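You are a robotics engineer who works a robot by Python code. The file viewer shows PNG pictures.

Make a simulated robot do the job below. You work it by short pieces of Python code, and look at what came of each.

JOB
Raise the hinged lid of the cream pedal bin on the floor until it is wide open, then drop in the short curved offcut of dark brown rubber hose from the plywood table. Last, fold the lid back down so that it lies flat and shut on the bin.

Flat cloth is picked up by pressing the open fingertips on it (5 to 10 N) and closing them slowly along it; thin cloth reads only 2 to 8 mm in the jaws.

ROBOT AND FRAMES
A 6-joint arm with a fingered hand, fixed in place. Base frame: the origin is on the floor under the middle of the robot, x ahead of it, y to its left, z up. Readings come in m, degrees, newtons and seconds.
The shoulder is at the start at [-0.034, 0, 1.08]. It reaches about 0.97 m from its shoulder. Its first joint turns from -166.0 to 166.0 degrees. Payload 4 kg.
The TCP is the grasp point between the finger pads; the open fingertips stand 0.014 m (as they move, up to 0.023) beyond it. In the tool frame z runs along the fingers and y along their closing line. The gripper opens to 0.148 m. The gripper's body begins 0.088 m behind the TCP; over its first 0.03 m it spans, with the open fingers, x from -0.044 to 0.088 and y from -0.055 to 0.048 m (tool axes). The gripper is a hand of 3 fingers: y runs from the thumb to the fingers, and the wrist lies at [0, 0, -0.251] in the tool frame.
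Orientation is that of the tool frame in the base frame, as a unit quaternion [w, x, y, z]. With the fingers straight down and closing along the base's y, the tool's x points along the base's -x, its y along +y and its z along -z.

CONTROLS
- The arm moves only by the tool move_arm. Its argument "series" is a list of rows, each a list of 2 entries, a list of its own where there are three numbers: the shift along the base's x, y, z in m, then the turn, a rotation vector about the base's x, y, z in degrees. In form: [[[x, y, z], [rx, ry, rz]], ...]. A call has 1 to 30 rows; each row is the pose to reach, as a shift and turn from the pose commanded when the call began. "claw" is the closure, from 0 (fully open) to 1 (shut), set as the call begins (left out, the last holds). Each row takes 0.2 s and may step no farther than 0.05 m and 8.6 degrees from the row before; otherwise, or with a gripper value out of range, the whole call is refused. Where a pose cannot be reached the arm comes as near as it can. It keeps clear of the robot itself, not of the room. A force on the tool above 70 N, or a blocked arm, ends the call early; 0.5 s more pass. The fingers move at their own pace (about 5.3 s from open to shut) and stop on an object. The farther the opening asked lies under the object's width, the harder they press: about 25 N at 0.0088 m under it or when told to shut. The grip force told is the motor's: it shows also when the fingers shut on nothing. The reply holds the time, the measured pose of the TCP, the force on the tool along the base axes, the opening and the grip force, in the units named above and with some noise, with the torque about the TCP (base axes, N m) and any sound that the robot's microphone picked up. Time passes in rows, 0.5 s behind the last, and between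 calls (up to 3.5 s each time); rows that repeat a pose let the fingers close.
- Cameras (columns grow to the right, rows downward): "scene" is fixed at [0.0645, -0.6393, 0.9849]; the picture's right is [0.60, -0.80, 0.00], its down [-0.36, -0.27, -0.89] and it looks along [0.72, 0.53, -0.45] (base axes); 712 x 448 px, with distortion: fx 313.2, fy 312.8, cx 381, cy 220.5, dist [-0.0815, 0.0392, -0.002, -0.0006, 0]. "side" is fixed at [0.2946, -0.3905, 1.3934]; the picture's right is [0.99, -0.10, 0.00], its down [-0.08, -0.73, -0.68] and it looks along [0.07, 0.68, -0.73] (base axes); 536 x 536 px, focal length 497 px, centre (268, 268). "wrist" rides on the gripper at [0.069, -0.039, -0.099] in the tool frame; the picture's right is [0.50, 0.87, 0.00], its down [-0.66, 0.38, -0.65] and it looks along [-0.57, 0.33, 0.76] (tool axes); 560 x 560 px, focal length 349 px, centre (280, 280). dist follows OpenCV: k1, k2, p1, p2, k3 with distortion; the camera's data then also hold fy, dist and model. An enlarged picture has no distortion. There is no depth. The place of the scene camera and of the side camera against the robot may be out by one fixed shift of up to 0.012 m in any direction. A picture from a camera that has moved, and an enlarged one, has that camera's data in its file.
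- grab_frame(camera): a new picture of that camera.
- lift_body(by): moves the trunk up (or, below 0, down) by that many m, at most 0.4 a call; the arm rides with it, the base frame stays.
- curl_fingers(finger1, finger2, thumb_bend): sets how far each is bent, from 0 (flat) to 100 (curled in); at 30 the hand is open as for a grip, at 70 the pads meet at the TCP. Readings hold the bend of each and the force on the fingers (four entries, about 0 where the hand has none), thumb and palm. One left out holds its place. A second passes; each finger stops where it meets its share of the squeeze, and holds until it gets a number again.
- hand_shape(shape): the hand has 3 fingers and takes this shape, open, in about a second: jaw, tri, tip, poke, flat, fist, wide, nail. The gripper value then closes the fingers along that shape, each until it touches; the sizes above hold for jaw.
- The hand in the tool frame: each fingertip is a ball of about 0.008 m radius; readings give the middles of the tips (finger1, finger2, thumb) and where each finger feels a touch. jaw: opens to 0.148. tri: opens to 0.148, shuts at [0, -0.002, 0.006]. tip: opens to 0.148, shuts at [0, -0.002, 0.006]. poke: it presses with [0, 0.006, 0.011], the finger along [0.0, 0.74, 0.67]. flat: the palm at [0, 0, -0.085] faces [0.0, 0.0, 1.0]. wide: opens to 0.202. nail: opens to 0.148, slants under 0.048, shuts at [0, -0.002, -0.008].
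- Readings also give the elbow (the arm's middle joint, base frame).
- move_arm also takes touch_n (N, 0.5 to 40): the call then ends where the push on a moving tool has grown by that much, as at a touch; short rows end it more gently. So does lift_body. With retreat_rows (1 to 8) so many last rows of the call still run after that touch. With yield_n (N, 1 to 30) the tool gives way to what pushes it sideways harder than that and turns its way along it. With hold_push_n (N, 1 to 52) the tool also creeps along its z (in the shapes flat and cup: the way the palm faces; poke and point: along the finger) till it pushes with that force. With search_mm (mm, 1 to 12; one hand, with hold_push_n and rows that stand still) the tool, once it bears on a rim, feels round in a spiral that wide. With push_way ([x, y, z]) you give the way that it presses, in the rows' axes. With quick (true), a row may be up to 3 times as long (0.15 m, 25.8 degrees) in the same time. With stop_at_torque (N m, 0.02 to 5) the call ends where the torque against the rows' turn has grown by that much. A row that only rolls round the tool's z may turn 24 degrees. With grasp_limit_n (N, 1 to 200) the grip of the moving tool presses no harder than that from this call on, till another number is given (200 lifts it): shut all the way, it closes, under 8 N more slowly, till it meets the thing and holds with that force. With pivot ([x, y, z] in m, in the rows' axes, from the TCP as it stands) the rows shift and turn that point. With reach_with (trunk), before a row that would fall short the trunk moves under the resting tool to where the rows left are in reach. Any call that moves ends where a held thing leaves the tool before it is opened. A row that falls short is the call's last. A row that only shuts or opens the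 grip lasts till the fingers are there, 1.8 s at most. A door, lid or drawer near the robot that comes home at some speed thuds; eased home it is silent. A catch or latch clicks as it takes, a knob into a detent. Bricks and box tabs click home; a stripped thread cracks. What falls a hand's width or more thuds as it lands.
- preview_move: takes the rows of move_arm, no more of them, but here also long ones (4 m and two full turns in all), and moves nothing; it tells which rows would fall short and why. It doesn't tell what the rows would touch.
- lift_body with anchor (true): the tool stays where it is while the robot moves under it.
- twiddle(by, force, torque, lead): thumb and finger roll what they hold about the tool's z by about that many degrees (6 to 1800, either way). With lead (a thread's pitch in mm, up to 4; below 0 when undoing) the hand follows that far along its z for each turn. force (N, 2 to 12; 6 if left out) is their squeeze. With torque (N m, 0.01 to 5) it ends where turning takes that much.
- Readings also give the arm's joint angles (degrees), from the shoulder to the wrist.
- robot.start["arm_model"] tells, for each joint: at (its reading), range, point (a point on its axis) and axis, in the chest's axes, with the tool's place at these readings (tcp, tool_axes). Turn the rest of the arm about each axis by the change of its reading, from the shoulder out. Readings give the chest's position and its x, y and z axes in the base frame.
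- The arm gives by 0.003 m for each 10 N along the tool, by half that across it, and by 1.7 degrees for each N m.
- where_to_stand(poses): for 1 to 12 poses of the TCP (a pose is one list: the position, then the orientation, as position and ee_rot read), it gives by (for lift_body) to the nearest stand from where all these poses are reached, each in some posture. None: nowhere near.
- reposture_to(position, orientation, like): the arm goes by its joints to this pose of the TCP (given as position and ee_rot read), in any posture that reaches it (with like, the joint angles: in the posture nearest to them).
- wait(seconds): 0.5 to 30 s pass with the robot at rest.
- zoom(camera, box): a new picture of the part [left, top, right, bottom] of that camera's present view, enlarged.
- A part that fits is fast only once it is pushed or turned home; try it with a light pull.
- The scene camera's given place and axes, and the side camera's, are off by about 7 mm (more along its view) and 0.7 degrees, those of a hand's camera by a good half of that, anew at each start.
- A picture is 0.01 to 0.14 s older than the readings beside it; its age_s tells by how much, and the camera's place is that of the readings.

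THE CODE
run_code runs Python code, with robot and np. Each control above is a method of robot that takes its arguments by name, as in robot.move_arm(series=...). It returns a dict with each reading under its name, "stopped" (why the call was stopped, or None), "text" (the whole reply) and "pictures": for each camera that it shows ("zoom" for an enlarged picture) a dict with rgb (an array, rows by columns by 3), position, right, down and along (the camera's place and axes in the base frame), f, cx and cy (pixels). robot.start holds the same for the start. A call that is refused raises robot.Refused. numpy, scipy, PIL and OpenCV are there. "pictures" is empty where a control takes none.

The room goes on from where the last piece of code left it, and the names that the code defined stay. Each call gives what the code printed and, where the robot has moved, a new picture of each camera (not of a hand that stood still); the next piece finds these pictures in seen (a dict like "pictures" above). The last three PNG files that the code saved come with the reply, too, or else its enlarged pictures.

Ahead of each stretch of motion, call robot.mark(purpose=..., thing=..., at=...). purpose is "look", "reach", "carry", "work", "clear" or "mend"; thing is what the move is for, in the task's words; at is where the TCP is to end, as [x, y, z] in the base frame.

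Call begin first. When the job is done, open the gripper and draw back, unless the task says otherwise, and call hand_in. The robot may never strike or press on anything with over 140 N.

Request:
begin()

```text
The code runs in /workdir/runs/start0.
time_s: 0.0
position: [0.478, 0.2181, 0.9871]
ee_rot: [0.0, -0.001, 1.0, 0.0]
wrist_force: [0.4, -0.1, 0.3]
moment: [-0.03, -0.01, -0.03]
grip_width: 0.148
grip_force: 0.1
shape: jaw
bend: [30.0, 30.0, 30.0]
finger forces: [0.0, 0.0, 0.0, 0.0, 0.0, 0.0]
fingertips: [[0.0708, 0.0409, 0.0061], [-0.071, 0.0408, 0.0063], [-0.0005, -0.0815, 0.0063]]
joint angles: [-24.6, 24.3, 0.0, 86.2, -4.5, 60.9, -63.5]
elbow: [0.1903, 0.0814, 1.3721]
trunk travel left (down, up): [-0.232, 0.085]
chest position: [-0.0649, 0.0002, 1.0852]
chest axes: [[0.9863, -0.0002, -0.1651], [0.0002, 1.0, 0.0], [0.1651, 0.0, 0.9863]]
at 0 s; pictures: scene, wrist, side
```

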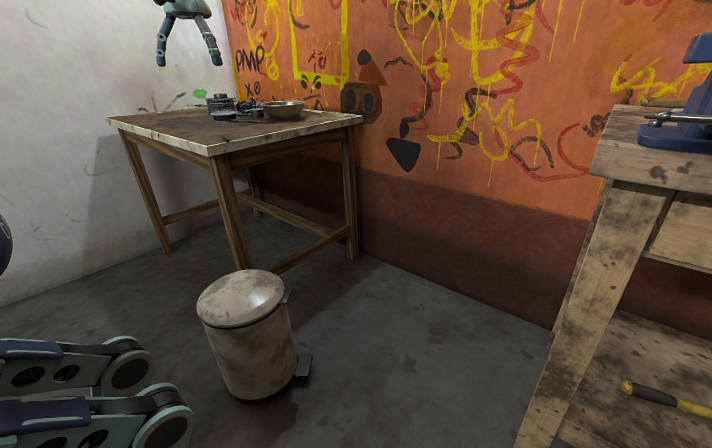

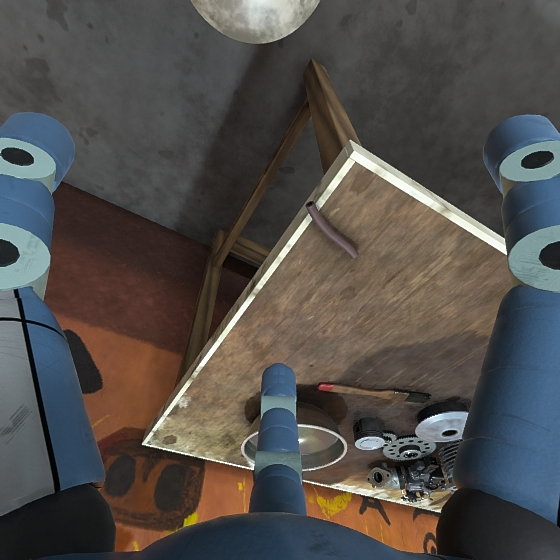

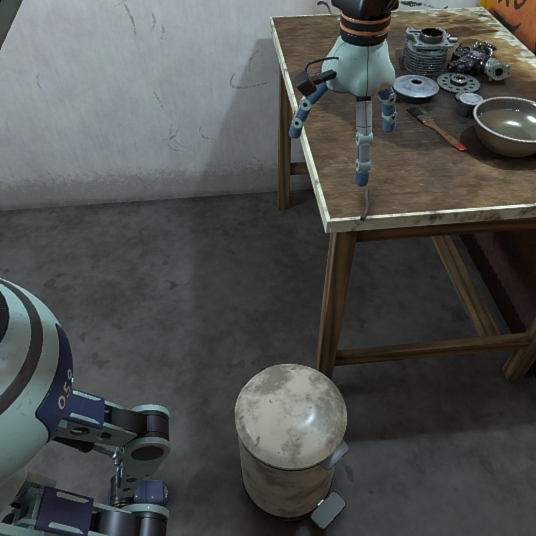

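```python
import pickle
from PIL import Image
print(robot.start.keys())
print(robot.start['arm_model'])
for k,p in robot.start['pictures'].items():
    print(k,{a:b for a,b in p.items() if a!='rgb'})
z1=robot.zoom(camera='side',box=[210,350,380,535])
z2=robot.zoom(camera='scene',box=[175,255,335,415])
for z in (z1,z2):
    print({a:b for a,b in z['pictures']['zoom'].items() if a!='rgb'}, z['pictures']['zoom']['rgb'].shape)
```

```text
dict_keys(['stopped', 'text', 'time_s', 'position', 'ee_rot', 'wrist_force', 'moment', 'grip_width', 'grip_force', 'shape', 'bend', 'finger forces', 'fingertips', 'joint angles', 'elbow', 'trunk travel left (down, up)', 'chest position', 'chest axes', 'pictures', 'arm_model'])
{'at': [-24.57, 24.31, 0.0, 86.22, -4.51, 60.86, -63.51], 'range': [[-164.0, 164.0], [-84.0, 118.0], [0.0, 0.0], [2.0, 147.0], [-164.0, 164.0], [-115.0, 115.0], [-172.0, 172.0]], 'point': [[0.03, 0.0, -0.1675], [0.03, 0.0, 0.0], [0.0721, 0.0192, 0.1024], [0.2017, 0.0785, 0.3255], [0.308, 0.1271, 0.3223], [0.5082, 0.2186, 0.2399], [0.5198, 0.2186, 0.1709]], 'axis': [[0.0, 0.0, -1.0], [-0.4158, 0.9094, 0.0], [0.0, 0.0, 0.0], [-0.4158, 0.9094, 0.0], [0.8516, 0.3894, -0.3508], [-0.4396, 0.8951, -0.0737], [0.1655, 0.0001, -0.9862]], 'slides': [False, False, False, False, False, False, False], 'tcp': [0.5496, 0.2187, -0.0073], 'tool_axes': [[-0.9862, 0.0003, -0.1655], [0.0003, 1.0, 0.0001], [0.1655, 0.0001, -0.9862]]}
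scene {'position': array([ 0.0645, -0.6393,  0.9849]), 'right': array([ 0.5963, -0.8028,  0.    ]), 'down': array([-0.3631, -0.2697, -0.8918]), 'along': array([ 0.7159,  0.5318, -0.4524]), 'f': 313.2, 'cx': 381.0, 'cy': 220.5, 'fy': 312.8, 'dist': array([-0.0815,  0.0392, -0.002 , -0.0006,  0.    ]), 'model': 'radial', 'age_s': 0.023}
wrist {'position': array([0.4085, 0.1781, 1.0862]), 'right': array([-4.993e-01,  8.665e-01,  2.000e-04]), 'down': array([0.6547, 0.377 , 0.6551]), 'along': array([ 0.5675,  0.3272, -0.7556]), 'f': 349.4, 'cx': 280.0, 'cy': 280.0, 'age_s': 0.043}
side {'position': array([ 0.2946, -0.3905,  1.3934]), 'right': array([ 0.9945, -0.1045,  0.    ]), 'down': array([-0.0765, -0.7278, -0.6816]), 'along': array([ 0.0712,  0.6778, -0.7318]), 'f': 497.3, 'cx': 268.0, 'cy': 268.0, 'age_s': 0.048}
{'position': array([ 0.2946, -0.3905,  1.3934]), 'right': array([ 0.9945, -0.1045,  0.    ]), 'down': array([-0.0765, -0.7278, -0.6816]), 'along': array([ 0.0712,  0.6778, -0.7318]), 'f': 1440.9, 'cx': 189.8, 'cy': -237.6, 'age_s': 0.048} (536, 536, 3)
{'position': array([ 0.0645, -0.6393,  0.9849]), 'right': array([ 0.5963, -0.8028,  0.    ]), 'down': array([-0.3631, -0.2697, -0.8918]), 'along': array([ 0.7159,  0.5318, -0.4524]), 'f': 829.6, 'cx': 702.0, 'cy': -92.0, 'age_s': 0.023} (449, 712, 3)
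at 0 s; pictures: 002_zoom.png, 003_zoom.png
```

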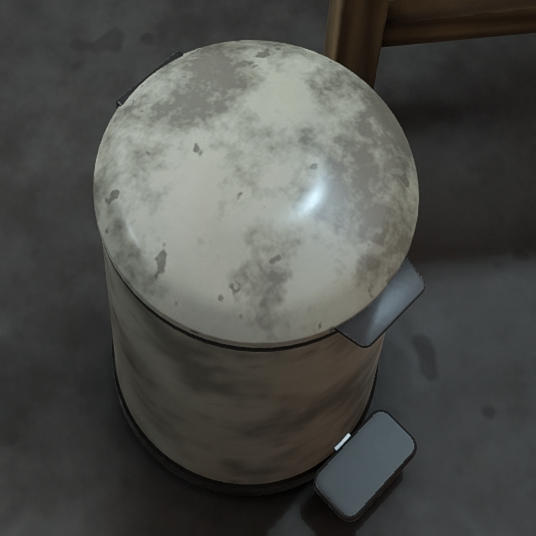

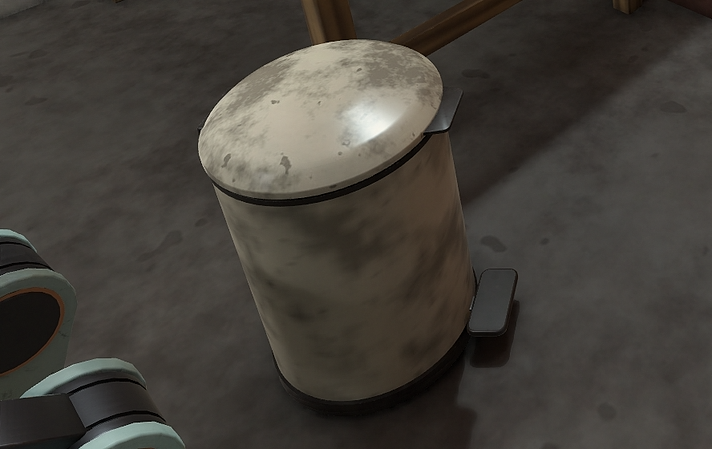

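```python
import cv2
def ray(p,u,v):
    if 'dist' in p:
        K=np.array([[p['f'],0,p['cx']],[0,p.get('fy',p['f']),p['cy']],[0,0,1]])
        x,y=cv2.undistortPoints(np.array([[[u,v]]],float),K,np.array(p['dist']))[0,0]
    else:
        x=(u-p['cx'])/p['f']; y=(v-p['cy'])/p['f']
    d=np.array(p['right'])*x+np.array(p['down'])*y+np.array(p['along'])
    return np.array(p['position']),d/np.linalg.norm(d)
def tri(*rs):
    A=np.zeros((3,3));b=np.zeros(3)
    for o,d in rs:
        M=np.eye(3)-np.outer(d,d);A+=M;b+=M@o
    x=np.linalg.solve(A,b)
    return x,[np.linalg.norm(np.cross(x-o,d)) for o,d in rs]
def onz(p,u,v,z):
    o,d=ray(p,u,v);return o+d*(z-o[2])/d[2]
def proj(p,X):
    X=np.atleast_2d(X)-p['position']
    c=np.stack([X@p['right'],X@p['down'],X@p['along']],1)
    if 'dist' in p:
        K=np.array([[p['f'],0,p['cx']],[0,p.get('fy',p['f']),p['cy']],[0,0,1]])
        return cv2.projectPoints(c,np.zeros(3),np.zeros(3),K,np.array(p['dist']))[0][:,0]
    return np.stack([c[:,0]/c[:,2]*p['f']+p['cx'],c[:,1]/c[:,2]*p['f']+p['cy']],1)
np.set_printoptions(precision=4,suppress=True)
Zs=z1['pictures']['zoom'];Zc=z2['pictures']['zoom']
Ts=robot.zoom(camera='side',box=[290,410,380,500])['pictures']['zoom']
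Tc=robot.zoom(camera='scene',box=[215,260,333,335])['pictures']['zoom']
Hs=robot.zoom(camera='side',box=[225,350,315,440])['pictures']['zoom']
```

```text
at 0 s; pictures: 004_zoom.png, 005_zoom.png, 006_zoom.png
```

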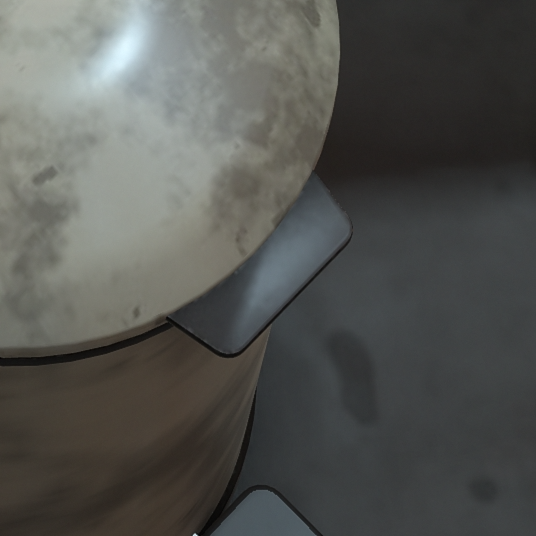

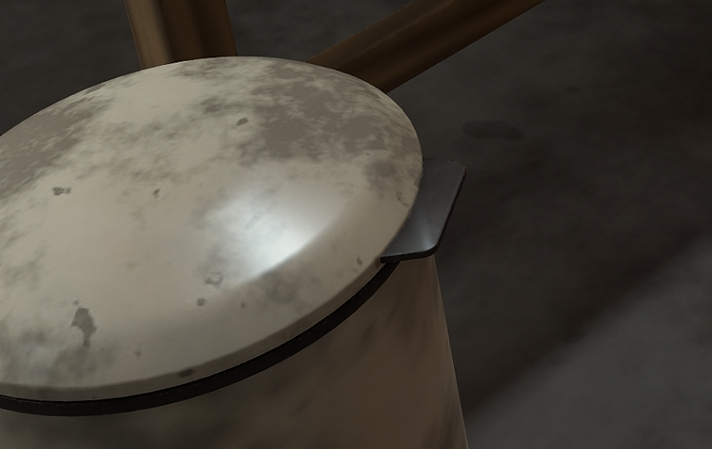

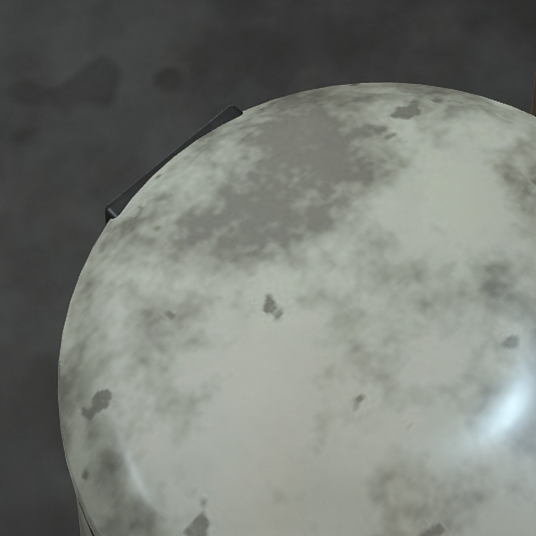

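```python
pairs={'tab_in_near':((167,318),(381,258)),'tab_out_near':((230,360),(433,253)),'tab_out_far':((357,231),(468,163)),'spot1':((136,313),(360,261)),'spot2':((45,175),(214,279))}
for k,(a,b) in pairs.items():
    print(k,tri(ray(Ts,*a),ray(Tc,*b)))
for k,(a,b) in {'s':((271,305),(61,191)),'s2':((359,402),(156,193)),'s3':((511,342),(241,122))}.items():
    print(k,tri(ray(Hs,*a),ray(Tc,*b)))
for k,(a,b) in {'s':((113,196),(227,161)),'s2':((160,262),(286,164)),'ped':((342,441),(473,298)),'hinge':((118,103),(199,129))}.items():
    print(k,tri(ray(Zs,*a),ray(Zc,*b)))
W0=robot.start['pictures']['wrist']
Os=robot.zoom(camera='side',box=[320,150,410,240])['pictures']['zoom']
Oc=robot.zoom(camera='scene',box=[170,100,288,175])['pictures']['zoom']
Ow=robot.zoom(camera='wrist',box=[260,130,400,270])['pictures']['zoom']
```

```text
tab_in_near (array([0.436 , 0.0016, 0.3715]), [np.float64(0.003723980786837715), np.float64(0.0037239807868376966)])
tab_out_near (array([ 0.4552, -0.0138,  0.3691]), [np.float64(0.0038973332275659698), np.float64(0.003897333227565972)])
tab_out_far (array([0.5079, 0.0244, 0.3724]), [np.float64(0.0034675213437509304), np.float64(0.003467521343750878)])
spot1 (array([0.4249, 0.0021, 0.3772]), [np.float64(0.0035804038878481706), np.float64(0.0035804038878481928)])
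spot2 (array([0.3952, 0.0694, 0.3532]), [np.float64(0.013184417246386037), np.float64(0.013184417246385983)])
s (array([0.3519, 0.1332, 0.4043]), [np.float64(0.003457592213225411), np.float64(0.0034575922132253404)])
s2 (array([0.3784, 0.0918, 0.4059]), [np.float64(0.004031443129909472), np.float64(0.004031443129909422)])
s3 (array([0.4363, 0.1098, 0.4045]), [np.float64(0.003970118660628296), np.float64(0.0039701186606282525)])
s (array([0.2861, 0.1115, 0.3846]), [np.float64(0.003780072027957836), np.float64(0.0037800720279578567)])
s2 (array([0.3166, 0.0548, 0.3896]), [np.float64(0.003440388276587182), np.float64(0.003440388276587242)])
ped (array([0.4691, 0.0206, 0.064 ]), [np.float64(0.0032389396779112264), np.float64(0.0032389396779111982)])
hinge (array([0.2952, 0.1942, 0.3754]), [np.float64(0.003915471911272123), np.float64(0.003915471911272243)])
at 0 s; pictures: 007_zoom.png, 008_zoom.png, 009_zoom.png
```

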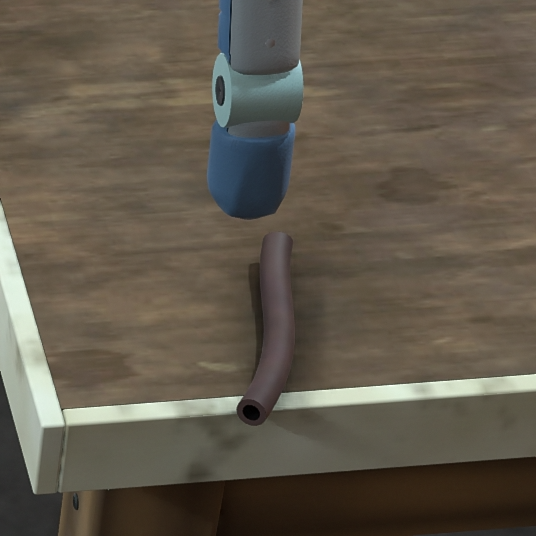

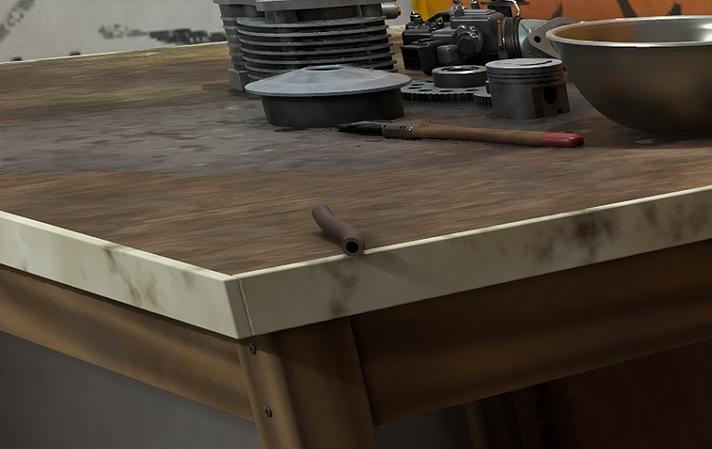

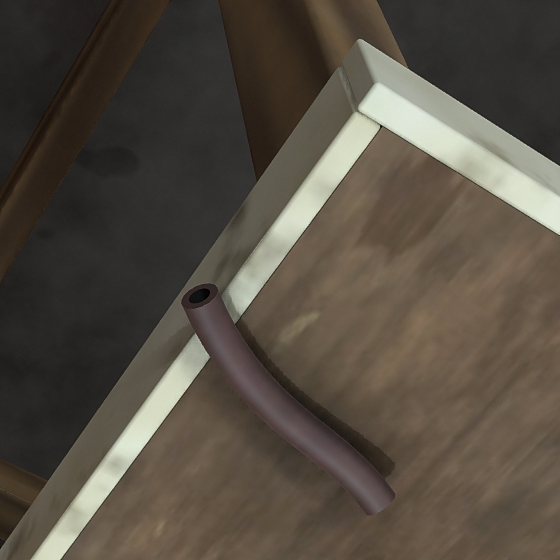

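```python
pts={'hose_end':((251,410),(352,246),(199,296)),'hose_far':((278,239),(320,211),(380,502)),
'corner_in':((63,409),(232,275),(381,126)),'corner_bot':((33,493),(238,338),(361,40))}
for k,(a,b,c) in pts.items():
    print(k,tri(ray(Os,*a),ray(Oc,*b),ray(Ow,*c)))
    print('   s+c',tri(ray(Os,*a),ray(Oc,*b))[0],' s+w',tri(ray(Os,*a),ray(Ow,*c))[0],' c+w',tri(ray(Oc,*b),ray(Ow,*c))[0])
from scipy.spatial.transform import Rotation as Rot
def q2R(q): return Rot.from_quat([q[1],q[2],q[3],q[0]])
def R2q(R):
    q=R.as_quat();return [float(q[3]),float(q[0]),float(q[1]),float(q[2])]
st=robot.start
tips=np.array(st['position'])+q2R(st['ee_rot']).apply(np.array(st['fingertips']))
print(tips)
Fs=robot.zoom(camera='side',box=[275,55,415,195])['pictures']['zoom']
Fc=robot.zoom(camera='scene',box=[130,0,250,76])['pictures']['zoom']
Bw=robot.zoom(camera='wrist',box=[180,0,330,150])['pictures']['zoom']
def overlay(p,X,name,r=3,lines=False):
    im=np.ascontiguousarray(p['rgb']).copy()
    for u,v in proj(p,X):
        cv2.circle(im,(int(round(u)),int(round(v))),r,(255,0,0),1)
    Image.fromarray(im).save(name)
overlay(Fs,tips,'a.png');overlay(Fc,tips,'b.png');overlay(W0,tips,'c.png')
```

```text
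hose_end (array([0.5392, 0.2862, 0.7801]), [np.float64(0.0030591396937473202), np.float64(0.0024547674006137176), np.float64(0.0006863837141883428)])
   s+c [0.5386 0.2841 0.7811]  s+w [0.5423 0.289  0.7746]  c+w [0.5377 0.2866 0.7814]
hose_far (array([0.5647, 0.361 , 0.7854]), [np.float64(0.003158223760283693), np.float64(0.0027897810656441735), np.float64(0.0005641486790806015)])
   s+c [0.5652 0.3618 0.7852]  s+w [0.568  0.3641 0.7808]  c+w [0.5625 0.3604 0.7864]
corner_in (array([0.4837, 0.3009, 0.7735]), [np.float64(0.0029666476431402375), np.float64(0.0030327916492454824), np.float64(0.0010155620547911053)])
   s+c [0.4823 0.2977 0.7748]  s+w [0.4864 0.3039 0.7674]  c+w [0.4828 0.3016 0.7747]
corner_bot (array([0.4761, 0.295 , 0.7439]), [np.float64(0.0029708672596933457), np.float64(0.0029665647089625207), np.float64(0.0014203292453540987)])
   s+c [0.4741 0.2907 0.7459]  s+w [0.4787 0.2983 0.737 ]  c+w [0.4755 0.2961 0.7453]
[[0.4071 0.2589 0.981 ]
 [0.5489 0.259  0.9808]
 [0.4787 0.1366 0.9808]]
at 0 s; pictures: a.png, b.png, c.png
```

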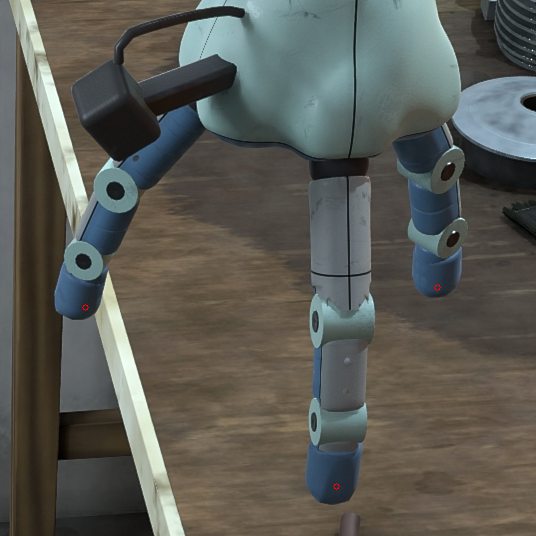

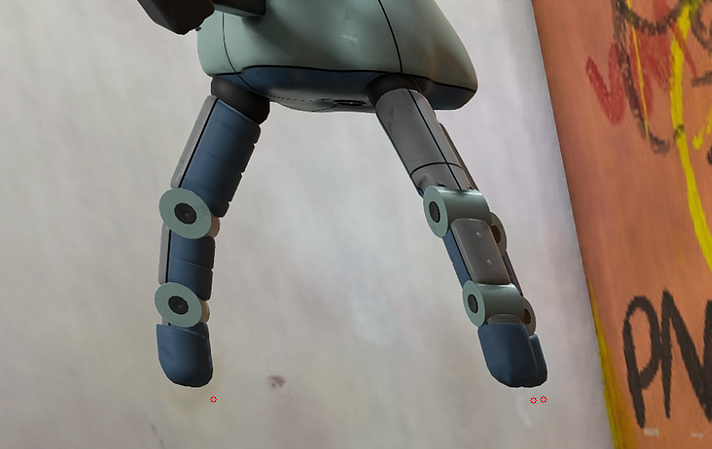

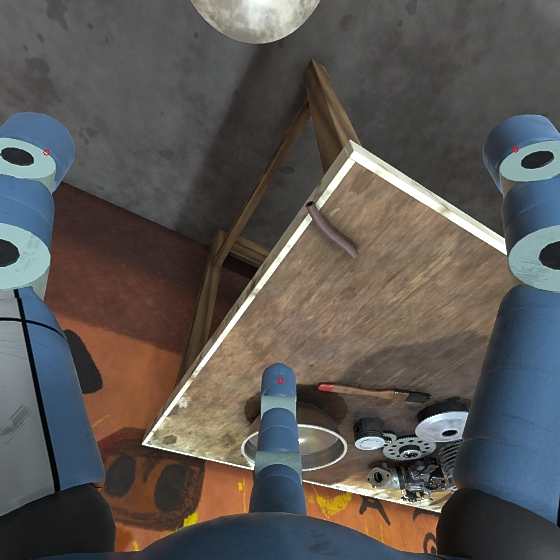

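```python
As=robot.zoom(camera='side',box=[396,30,536,170])['pictures']['zoom']
Aw=robot.zoom(camera='wrist',box=[310,350,470,510])['pictures']['zoom']
Image.fromarray(Bw['rgb']).save('c.png');Image.fromarray(As['rgb']).save('a.png');Image.fromarray(Aw['rgb']).save('b.png')
S0=robot.start['pictures']['side'];C0=robot.start['pictures']['scene']
print('knee',tri(ray(S0,148,453),ray(C0,130,373)))
```

```text
knee (array([0.0895, 0.0501, 0.3942]), [np.float64(0.005309650424035197), np.float64(0.005309650424035264)])
at 0 s; pictures: c.png, a.png, b.png
```

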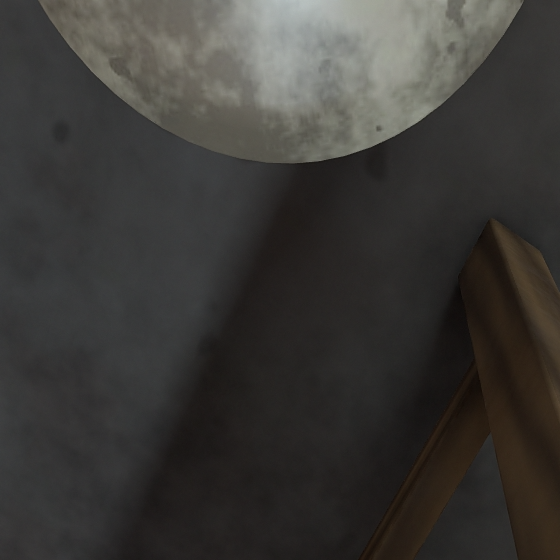

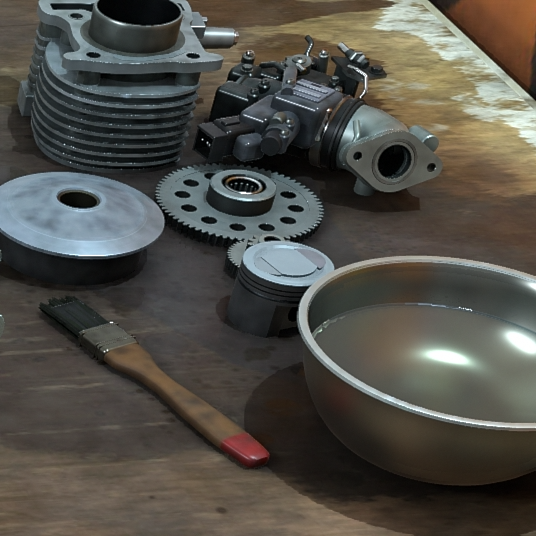

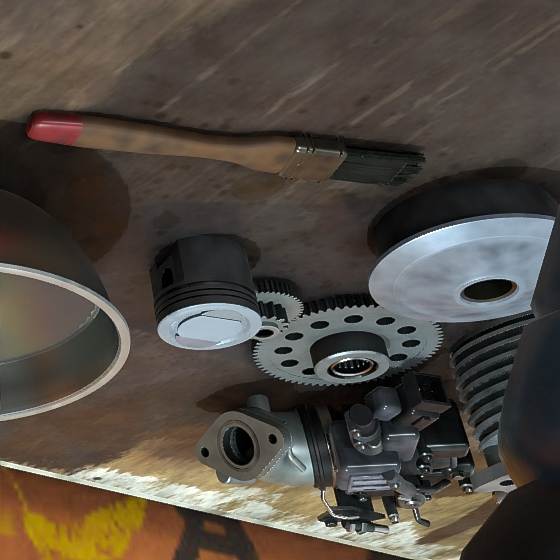

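```python
from scipy.optimize import least_squares
def corr(p,c):
    # c: shift (camera axes) and small turn (camera axes)
    q=dict(p);M=np.stack([p['right'],p['down'],p['along']],1)
    q['position']=p['position']+M@c[:3]
    M2=M@Rot.from_rotvec(c[3:]).as_matrix()
    q['right'],q['down'],q['along']=M2.T
    return q
obs={
'tab_in_near':[('s',Ts,167,318),('c',Tc,381,258)],
'tab_out_near':[('s',Ts,230,360),('c',Tc,433,253)],
'tab_out_far':[('s',Ts,357,231),('c',Tc,468,163)],
'spot1':[('s',Ts,136,313),('c',Tc,360,261)],
'sA':[('s',Hs,271,305),('c',Tc,61,191)],'sB':[('s',Hs,359,402),('c',Tc,156,193)],'sC':[('s',Hs,511,342),('c',Tc,241,122)],
'sD':[('s',Zs,113,196),('c',Zc,227,161)],'sE':[('s',Zs,160,262),('c',Zc,286,164)],'ped':[('s',Zs,342,441),('c',Zc,473,298)],
'hinge':[('s',Zs,118,103),('c',Zc,199,129)],
'sF':[('s',Hs,406,110),('w',Bw,456,11)],'sG':[('s',Hs,437,100),('w',Bw,451,48)],
'disc':[('s',As,79,199),('w',Aw,489,290),('c',Oc,327,67)],
'gear':[('s',As,242,184),('w',Aw,352,366),('c',Oc,459,68)],
'piston':[('s',As,287,262),('w',Aw,209,326),('c',Oc,523,62)],
'hole1':[('s',As,357,155),('w',Aw,273,439)],'hole2':[('s',As,431,167),('w',Aw,205,452)],
'brush':[('s',As,258,461),('w',Aw,29,126),('c',Oc,578,139)],
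}
for k,(a,b,c) in pts.items():
    if k!='hose_far': obs[k]=[('s',Os,*a),('c',Oc,*b),('w',Ow,*c)]
known=[(tips[0],[('s',Fs,79,300),('c',Fc,193,367),('w',W0,513,152)]),(tips[1],[('s',Fs,436,278),('c',Fc,530,369),('w',W0,279,378)]),(tips[2],[('s',Fs,332,482),('c',Fc,517,367),('w',W0,46,150)])]
names=list(obs)
X0=np.array([tri(*[ray(p,u,v) for _,p,u,v in obs[k]])[0] for k in names])
def res(x):
    C={'s':x[:6],'c':x[6:12],'w':x[12:18]};X=x[18:].reshape(-1,3);r=[]
    for k,Xk in zip(names,X):
        for c,p,u,v in obs[k]:
            r+=list((proj(corr(p,C[c]),Xk)[0]-[u,v])/p['f']/0.001)
    for Xk,o in known:
        for c,p,u,v in o:
            r+=list((proj(corr(p,C[c]),Xk)[0]-[u,v])/p['f']/(0.015 if c=='w' else 0.002))
    for c,s in (('s',1),('c',1),('w',.5)):
        r+=list(C[c][:3]/(np.array([.006,.006,.008])*s))+list(C[c][3:]/(0.008*s))
    return np.array(r)
sol=least_squares(res,np.r_[np.zeros(18),X0.ravel()])
CC={'s':sol.x[:6],'c':sol.x[6:12],'w':sol.x[12:18]}
print(CC,sol.cost)
for k,a,b in zip(names,sol.x[18:].reshape(-1,3),X0):print(k,a,a-b)
Zs_,Zc_,Bw_,Ts_,Tc_,Hs_=corr(Zs,CC['s']),corr(Zc,CC['c']),corr(Bw,CC['w']),corr(Ts,CC['s']),corr(Tc,CC['c']),corr(Hs,CC['s'])
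edge=[(Zs_,93,190),(Zs_,419,190),(Zs_,250,346),(Zs_,150,309),(Zs_,110,254),(Zs_,300,341),(Zs_,410,250),(Zc_,198,150),(Zc_,270,200),(Zc_,330,192),(Zc_,380,172),(Zc_,443,90),(Zc_,220,188),(Bw_,290,163),(Bw_,120,98),(Bw_,450,103)]
def r2(x): return [np.hypot(*(onz(p,u,v,x[2])[:2]-x[:2]))-x[3] for p,u,v in edge]
s2=least_squares(r2,[.39,.11,.37,.12]);print('lid',s2.x,s2.fun)
for uv in [(106,207),(232,105),(243,112),(116,216)]: print('hinge',onz(Hs_,*uv,s2.x[2]+0.003))
base=[(Zs_,250,496),(Zs_,180,481),(Zs_,125,422),(Zc_,350,416),(Zc_,300,405),(Zc_,420,395),(Zc_,460,360)]
print([np.hypot(*(onz(p,u,v,0)[:2]-s2.x[:2])) for p,u,v in base])
print('hose far',tri(ray(corr(Os,CC['s']),278,239),ray(corr(Oc,CC['c']),320,211),ray(corr(Ow,CC['w']),380,502)))
```

```text
{'s': array([ 0.0019, -0.0031,  0.0048, -0.0052, -0.0015,  0.0057]), 'c': array([ 0.0019,  0.007 ,  0.0048, -0.0024,  0.0028, -0.0022]), 'w': array([ 0.0001,  0.0004, -0.0002, -0.0004,  0.0008, -0.0017])} 5.960241965689456
tab_in_near [0.4384 0.0036 0.3571] [ 0.0024  0.002  -0.0144]
tab_out_near [ 0.4576 -0.0122  0.3549] [ 0.0024  0.0017 -0.0142]
tab_out_far [0.5108 0.0262 0.358 ] [ 0.0029  0.0018 -0.0144]
spot1 [0.4273 0.0043 0.3628] [ 0.0024  0.0022 -0.0144]
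sA [0.3545 0.1378 0.3884] [ 0.0026  0.0047 -0.0158]
sB [0.381  0.0959 0.3905] [ 0.0025  0.004  -0.0154]
sC [0.4394 0.1136 0.3892] [ 0.003   0.0038 -0.0154]
sD [0.2879 0.1162 0.3686] [ 0.0019  0.0048 -0.016 ]
sE [0.3187 0.0585 0.3742] [ 0.002   0.0037 -0.0154]
ped [0.4702 0.0195 0.0508] [ 0.0011 -0.0011 -0.0132]
hinge [0.2973 0.1999 0.3587] [ 0.0021  0.0058 -0.0167]
sF [0.4182 0.2248 0.3707] [-0.      0.0004 -0.0054]
sG [0.4303 0.2298 0.3679] [-0.0004  0.0005 -0.0057]
disc [0.7875 0.7455 0.7956] [ 0.0143  0.0226 -0.0161]
gear [0.9148 0.7804 0.7801] [ 0.0152  0.0191 -0.0153]
piston [0.8874 0.6462 0.7975] [ 0.0138  0.0151 -0.0142]
hole1 [0.9896 0.7809 0.7963] [ 0.0013  0.0006 -0.0048]
hole2 [1.0372 0.7682 0.7914] [ 0.0014  0.0006 -0.005 ]
brush [0.8174 0.4875 0.7664] [ 0.0117  0.0112 -0.0138]
hose_end [0.5445 0.2917 0.7677] [ 0.0053  0.0055 -0.0124]
corner_in [0.4879 0.3068 0.7609] [ 0.0042  0.006  -0.0126]
corner_bot [0.4801 0.3005 0.7313] [ 0.0039  0.0055 -0.0126]
lid [0.398  0.1252 0.3486 0.126 ] [-0.0003  0.0007  0.0001  0.0011 -0.0015 -0.0003  0.001   0.0004 -0.0001
 -0.0004  0.0002 -0.0003  0.0006 -0.0013 -0.0006  0.0008]
hinge [0.2966 0.206  0.3516]
hinge [0.3504 0.2463 0.3516]
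hinge [0.3545 0.2426 0.3516]
hinge [0.3002 0.2016 0.3516]
[np.float64(0.12752358778179892), np.float64(0.1302055754929433), np.float64(0.12924411740417382), np.float64(0.12481295402164927), np.float64(0.12540255658498348), np.float64(0.12855776514156592), np.float64(0.1300990641364069)]
hose far (array([0.5716, 0.3702, 0.7714]), [np.float64(0.0006578044395300412), np.float64(0.0005931938523089208), np.float64(0.0002977793972290291)])
at 0 s; pictures: none, as the robot has not moved
```

```python
Z=np.array([0,0,1.])
u=np.array([0.592,-0.806,0]);u/=np.linalg.norm(u);h=np.cross(Z,u)
cen=np.array([0.398,0.124,0.353]);hinge=cen-0.124*u
def ori(yaw,pitch):
    # thumb below; z horizontal toward the bin, yawed toward +h, then pitched down about the hinge direction
    z=-u*np.cos(np.radians(yaw))+h*np.sin(np.radians(yaw));y=Z;x=np.cross(y,z)
    R=Rot.from_matrix(np.stack([x,y,z],1))
    return R*Rot.from_rotvec([np.radians(pitch),0,0])
def lidR(phi): return Rot.from_rotvec(-h*np.radians(phi))
print(lidR(90).apply(u),ori(0,30).apply([0,0,1]))
g0=cen+0.142*u+[0,0,0.002]
for yaw in (0,20,35,50):
  for pitch in (0,15,30,45):
    poses=[[*map(float,hinge+lidR(p).apply(g0-hinge)),*R2q(lidR(p)*ori(yaw,pitch))] for p in (0,30,60,90,105)]
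    r=robot.where_to_stand(poses=poses)
    print(yaw,pitch,r['text'][:250].replace('\n',' | '))
```

```text
[-0.  0.  1.] [-0.5127  0.698  -0.5   ]
0 0 by: None
0 15 by: None
0 30 by: None
0 45 by: None
20 0 by: None
20 15 by: None
20 30 by: None
20 45 by: -0.2
35 0 by: None
35 15 by: None
35 30 by: -0.2
35 45 by: -0.2
50 0 by: None
50 15 by: None
50 30 by: -0.2
50 45 by: -0.2
at 0 s; pictures: scene, wrist, side
```

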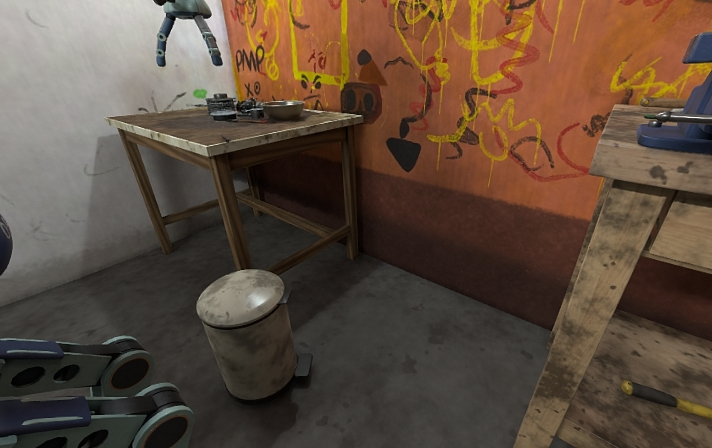

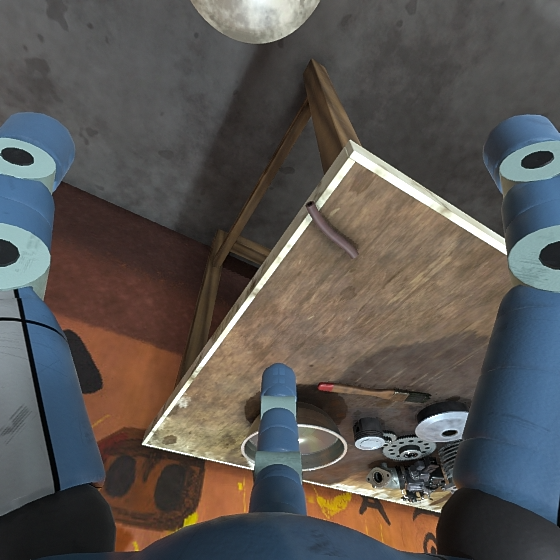

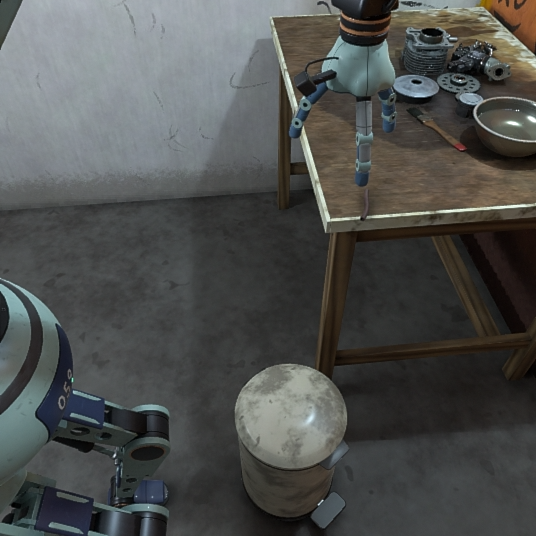

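```python
AM=robot.start['arm_model']
def fk(q,s):
    R=Rot.identity();t=np.zeros(3);P=[]
    for i in range(7):
        a=np.array(AM['axis'][i]);p=np.array(AM['point'][i]);P.append(R.apply(p)+t)
        if np.linalg.norm(a)<.1: continue
        Ri=Rot.from_rotvec(a/np.linalg.norm(a)*np.radians(q[i]-AM['at'][i]))
        t=t+R.apply(p-Ri.apply(p));R=R*Ri
    C=Rot.from_matrix(np.array(s['chest axes']).T);c=np.array(s['chest position'])
    return c+C.apply(R.apply(AM['tcp'])+t),C*R*Rot.from_matrix(np.array(AM['tool_axes']).T),c+C.apply(P)
def ik(p,R,q0,s):
    idx=[0,1,3,4,5,6];rg=np.array(AM['range'])[idx]
    def f(x):
        q=np.zeros(7);q[idx]=x;a,B,_=fk(q,s);return np.r_[(a-p)*1000,(B*R.inv()).as_rotvec()*200]
    r=least_squares(f,np.clip(np.array(q0)[idx],rg[:,0]+.01,rg[:,1]-.01),bounds=(rg[:,0],rg[:,1]))
    q=np.zeros(7);q[idx]=r.x;return q,np.linalg.norm(r.fun)
from scipy.spatial.transform import Slerp
def ease(t): return t*t*(3-2*t)
def rows_of(poses,p0,R0): return [[list(map(float,p-p0)),list(map(float,np.degrees((R*R0.inv()).as_rotvec())))] for p,R in poses]
def bez(P,t):
    P=[np.array(p,float) for p in P]
    while len(P)>1: P=[a*(1-t)+b*t for a,b in zip(P[:-1],P[1:])]
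    return P[0]
def curve(P,R0,R1,n,r0=0,r1=1):
    sl=Slerp([0,1],Rot.concatenate([R0,R1]))
    return [(bez(P,ease(t)),sl(ease(float(np.clip((t-r0)/(r1-r0),0,1))))) for t in np.arange(1,n+1)/n]
cp=np.array(st['position']);cR=q2R(st['ee_rot']);last=st
def steps(poses):
    ps=[(cp,cR)]+list(poses)
    return max(np.linalg.norm(a[0]-b[0]) for a,b in zip(ps[:-1],ps[1:])),max(np.degrees((a[1]*b[1].inv()).magnitude()) for a,b in zip(ps[:-1],ps[1:]))
def go(poses,**k):
    global cp,cR,last
    r=robot.move_arm(series=rows_of(poses,cp,cR),**k);last=r
    if r['stopped']: cp=np.array(r['position']);cR=q2R(r['ee_rot'])
    else: cp,cR=poses[-1]
    print(r['text']);print('aim',cp,np.array(R2q(cR)));return r
def check(poses,s=None,every=3):
    s=s or last;q=s['joint angles']
    for i,(p,R) in enumerate(poses):
        q,e=ik(p,R,q,s)
        if i%every==0 or i==len(poses)-1 or e>1: print(i,p.round(3),q.round(0),round(e,1))
    print('steps',steps(poses))
print(fk(st['joint angles'],st)[0])
Rg=ori(38,28)
path=curve([cp,[0.475,0.02,0.90],[0.475,-0.045,0.665]],cR,Rg,16)
check(path)
print(robot.preview_move(series=rows_of(path,cp,cR))['text'])
low=dict(st);low['chest position']=np.array(st['chest position'])-[0,0,.23]
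for yaw,pitch in ((30,30),(35,25),(38,28),(45,25),(45,20)):
    print(yaw,pitch,[ik(np.array(p),ori(yaw,pitch),[20,90,0,40,90,80,0],low) for p in ([0.478,-0.02,0.375],[0.478,0.025,0.375])])
```

```text
[0.4759 0.2191 0.9875]
0 [0.478 0.214 0.985] [-24.  24.   0.  87.  -4.  60. -65.] 0.0
3 [0.477 0.159 0.956] [-14.  22.   0.  96.   9.  51. -82.] 0.0
6 [0.476 0.079 0.892] [   3.   28.    0.  102.   36.   48. -119.] 0.0
9 [0.475 0.009 0.799] [  17.   46.    0.   96.   54.   58. -147.] 0.0
12 [ 0.475 -0.032  0.707] [  24.   67.    0.   78.   58.   72. -156.] 0.0
15 [ 0.475 -0.045  0.665] [  26.   77.    0.   67.   59.   79. -156.] 0.0
steps (np.float64(0.03908942153345531), np.float64(5.784463606363878))
every row is in reach
fingertips at the last pose, as now bent (base frame): [[0.404, -0.018, 0.698], [0.546, -0.022, 0.698], [0.473, -0.078, 0.589]]
30 30 [(array([  21.5985,  111.265 ,    0.    ,    2.    ,   53.0725,  101.025 ,
       -132.3652]), np.float64(23.88139827965052)), (array([  17.7011,  111.7619,    0.    ,    2.    ,   54.7207,   99.8154,
       -130.662 ]), np.float64(32.71268609330394))]
35 25 [(array([  23.0637,  113.271 ,    0.    ,    2.    ,   58.9377,  101.0965,
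       -131.8075]), np.float64(24.004326267158067)), (array([  19.1401,  113.8464,    0.    ,    2.    ,   60.689 ,   99.8256,
       -130.528 ]), np.float64(33.31213729992393))]
38 28 [(array([  23.0471,  113.0405,    0.    ,    2.    ,   58.4219,   99.6219,
       -130.2959]), np.float64(34.80261047596166)), (array([  19.0975,  113.5874,    0.    ,    2.    ,   60.0823,   98.352 ,
       -128.9459]), np.float64(44.0899519965475))]
45 25 [(array([  24.3566,  115.0695,    0.    ,    2.    ,   64.1076,   98.6101,
       -129.4648]), np.float64(42.91791339995365)), (array([  20.3607,  115.6911,    0.    ,    2.    ,   65.8651,   97.2934,
       -128.5317]), np.float64(52.558993144255375))]
45 20 [(array([  24.9399,  116.4259,    0.    ,    2.    ,   67.6688,   99.8345,
       -130.8769]), np.float64(34.33785666167959)), (array([  20.9355,  117.1129,    0.    ,    2.    ,   69.5637,   98.5046,
       -130.2426]), np.float64(44.112506910198576))]
at 0 s; pictures: scene, wrist, side
```

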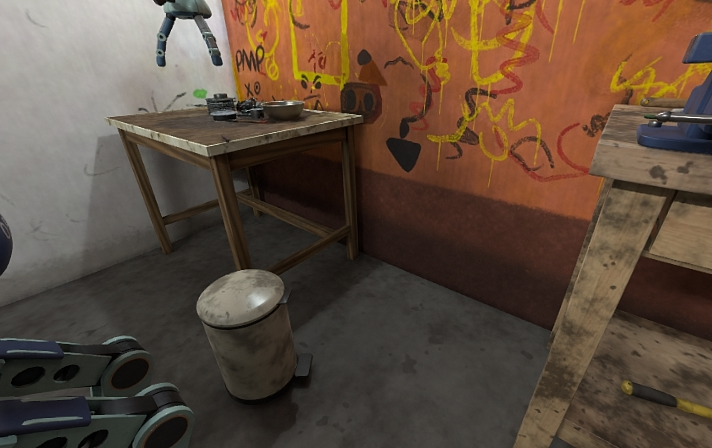

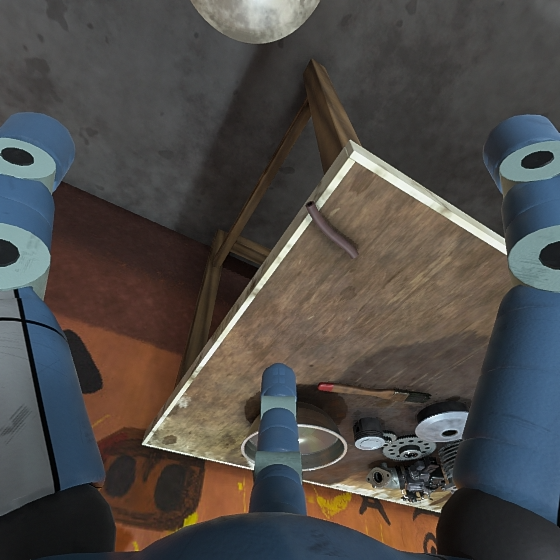

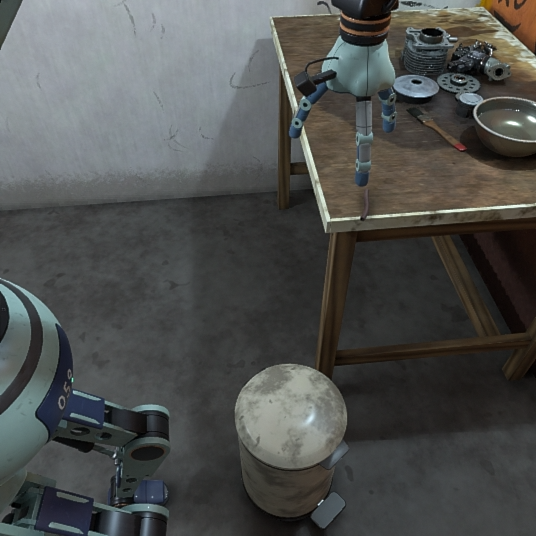

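```python
low['joint angles']=[26,90,0,50,59,85,-150]
for yaw,pitch in ((30,30),(35,25),(38,28),(45,25),(45,20)):
    print(yaw,pitch,[(lambda a:(a[0].round(0),round(a[1])))(ik(np.array(p),ori(yaw,pitch),low['joint angles'],low)) for p in ([0.478,-0.02,0.375],[0.478,0.025,0.375])])
def handR(phi):
    t=np.clip(phi/90,0,1.3)
    return lidR(min(phi,90))*ori(38*(1-ease(min(t,1))),28*(1-min(t,1)))
th=np.array([0,-0.03,0.013])
def arcpose(phi,rad=0.259,off=-0.008):
    R=handR(phi);return hinge+lidR(phi).apply(rad*u+off*Z)-R.apply(th),R
check([arcpose(p) for p in range(0,111,10)],low,1)
```

```text
30 30 [(array([  22.,   88.,    0.,   51.,   54.,   81., -153.]), 0), (array([  18.,   85.,    0.,   57.,   57.,   77., -154.]), 0)]
35 25 [(array([  23.,   90.,    0.,   51.,   59.,   83., -154.]), 0), (array([  19.,   87.,    0.,   57.,   63.,   79., -156.]), 0)]
38 28 [(array([  23.,   86.,    0.,   58.,   61.,   77., -156.]), 0), (array([  19.,   84.,    0.,   64.,   65.,   73., -158.]), 0)]
45 25 [(array([  25.,   86.,    0.,   63.,   68.,   76., -159.]), 0), (array([  21.,   84.,    0.,   69.,   72.,   73., -162.]), 0)]
45 20 [(array([  25.,   89.,    0.,   58.,   69.,   82., -158.]), 0), (array([  21.,   87.,    0.,   64.,   73.,   78., -161.]), 0)]
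0 [0.478 0.018 0.378] [  20.   84.    0.   64.   64.   74. -158.] 0.0
1 [0.473 0.023 0.422] [  19.   72.    0.   79.   66.   67. -167.] 0.0
2 [0.464 0.034 0.465] [  17.   62.    0.   89.   65.   61. -172.] 3.5
3 [0.45  0.051 0.505] [  14.   53.    0.   97.   61.   55. -172.] 9.0
4 [0.433 0.073 0.541] [   9.   44.    0.  105.   57.   48. -172.] 5.6
5 [0.413 0.101 0.571] [   3.   35.    0.  112.   52.   41. -168.] 0.0
6 [0.39  0.132 0.596] [  -5.   28.    0.  116.   40.   35. -153.] 0.0
7 [0.365 0.167 0.613] [ -15.   24.    0.  119.   24.   31. -132.] 0.0
8 [0.339 0.204 0.623] [ -25.   22.    0.  120.    6.   30. -107.] 0.0
9 [0.312 0.242 0.625] [-36.  22.   0. 121. -11.  30. -82.] 0.0
10 [0.285 0.278 0.622] [-42.  23.   0. 120. -13.  30. -74.] 0.0
11 [0.259 0.313 0.612] [-47.  25.   0. 119. -14.  29. -67.] 0.0
steps (np.float64(0.641576639088776), np.float64(62.02398673211119))
at 0 s; pictures: none, as the robot has not moved
```

```python
Rg=ori(30,27)
robot.mark(purpose='reach',thing='tab of the hinged lid of the cream pedal bin',at=[0.478,0.018,0.376])
path=curve([cp,[0.485,0.02,0.90],[0.487,-0.045,0.66]],cR,Rg,16)
print(steps(path))
go(path,claw=0.70)
r=robot.lift_body(by=-0.225);last=r;print(r['text'])
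cp=np.array(r['position']);cR=q2R(r['ee_rot'])
```

```text
(np.float64(0.0395063492683814), np.float64(5.90081431777547))
time_s: 3.6
position: [0.4876, -0.0435, 0.6596]
ee_rot: [-0.03, -0.047, 0.851, 0.522]
wrist_force: [-0.3, 0.2, -0.3]
moment: [0.02, -0.02, -0.03]
grip_width: 0.0442
grip_force: 0.1
shape: jaw
bend: [58.0, 58.0, 58.0]
finger forces: [0.0, 0.1, 0.0, 0.0, 0.0, 0.0]
fingertips: [[0.0256, 0.0146, 0.0057], [-0.026, 0.0145, 0.0056], [0.0002, -0.0295, 0.0069]]
joint angles: [24.3, 82.9, 0.0, 52.5, 53.0, 86.7, -151.3]
elbow: [0.3037, -0.1556, 1.0326]
joints allow a turn about the tool's z of: [320.0, -20.0]
trunk travel left (down, up): [-0.232, 0.085]
chest position: [-0.0648, 0.0001, 1.0853]
chest axes: [[0.9863, 0.0, -0.1652], [0.0, 1.0, 0.0001], [0.1652, -0.0001, 0.9863]]
aim [ 0.487 -0.045  0.66 ] [-0.0287 -0.0468  0.8514  0.5217]
time_s: 6.8
position: [0.4866, -0.0445, 0.4344]
ee_rot: [-0.03, -0.046, 0.851, 0.522]
wrist_force: [-0.6, -0.6, -0.5]
moment: [-0.01, 0.0, -0.02]
grip_width: 0.0442
grip_force: 0.1
shape: jaw
bend: [58.0, 58.0, 58.0]
finger forces: [0.0, 0.1, 0.1, 0.0, 0.0, 0.0]
fingertips: [[0.0256, 0.0146, 0.0057], [-0.026, 0.0145, 0.0056], [0.0002, -0.0295, 0.0069]]
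joint angles: [24.6, 76.5, 0.0, 59.2, 54.5, 85.2, -155.9]
elbow: [0.3282, -0.1552, 0.8214]
trunk travel left (down, up): [-0.007, 0.31]
chest position: [-0.0418, 0.0006, 0.8628]
chest axes: [[0.97, 0.0, -0.2432], [0.0, 1.0, 0.0], [0.2432, 0.0, 0.97]]
at 7 s; pictures: scene, wrist, side
```

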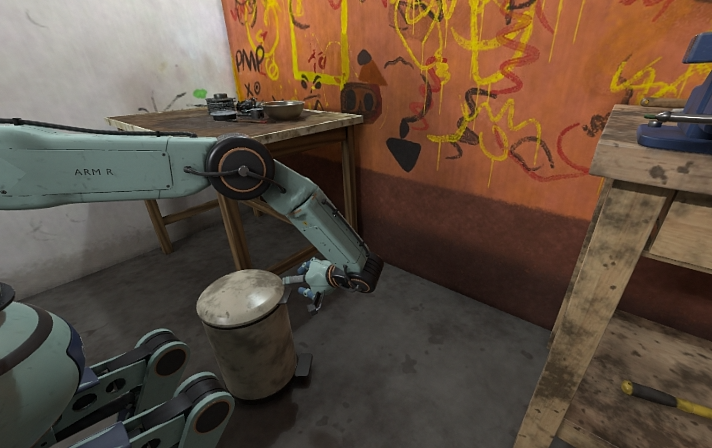

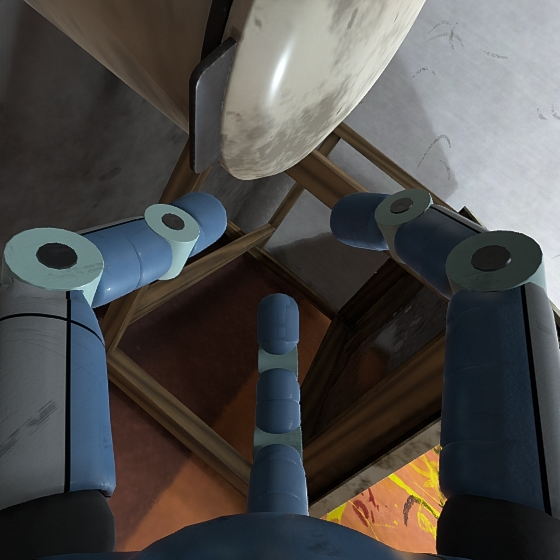

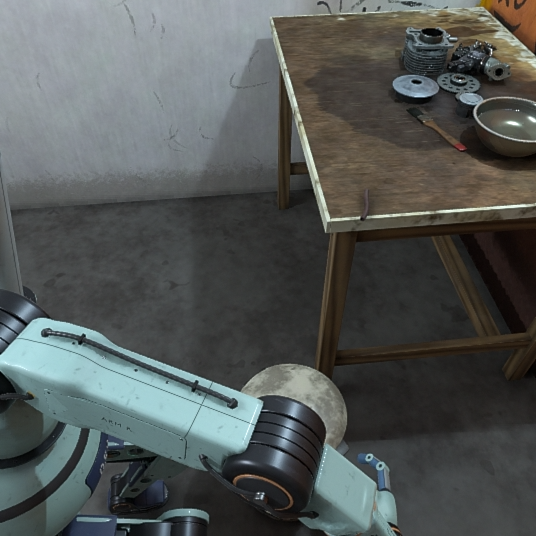

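```python
W1=seen['wrist'];L1=last
Tw=robot.zoom(camera='wrist',box=[150,0,350,200])['pictures']['zoom']
Gc=robot.zoom(camera='scene',box=[240,245,358,320])['pictures']['zoom']
Gs=robot.zoom(camera='side',box=[320,425,410,515])['pictures']['zoom']
X=dict(zip(names,sol.x[18:].reshape(-1,3)))
tips1=np.array(last['position'])+q2R(last['ee_rot']).apply(np.array(last['fingertips']))
print(tips1)
overlay(Tw,[X[k] for k in ('tab_in_near','tab_out_near','tab_out_far','spot1','sC')],'a.png',5)
overlay(corr(Gc,CC['c']),tips1,'b.png');overlay(corr(Gs,CC['s']),tips1,'c.png')
```

```text
[[ 0.4599 -0.0357  0.4449]
 [ 0.5112 -0.0302  0.4447]
 [ 0.4871 -0.0517  0.405 ]]
at 7 s; pictures: a.png, b.png, c.png
```

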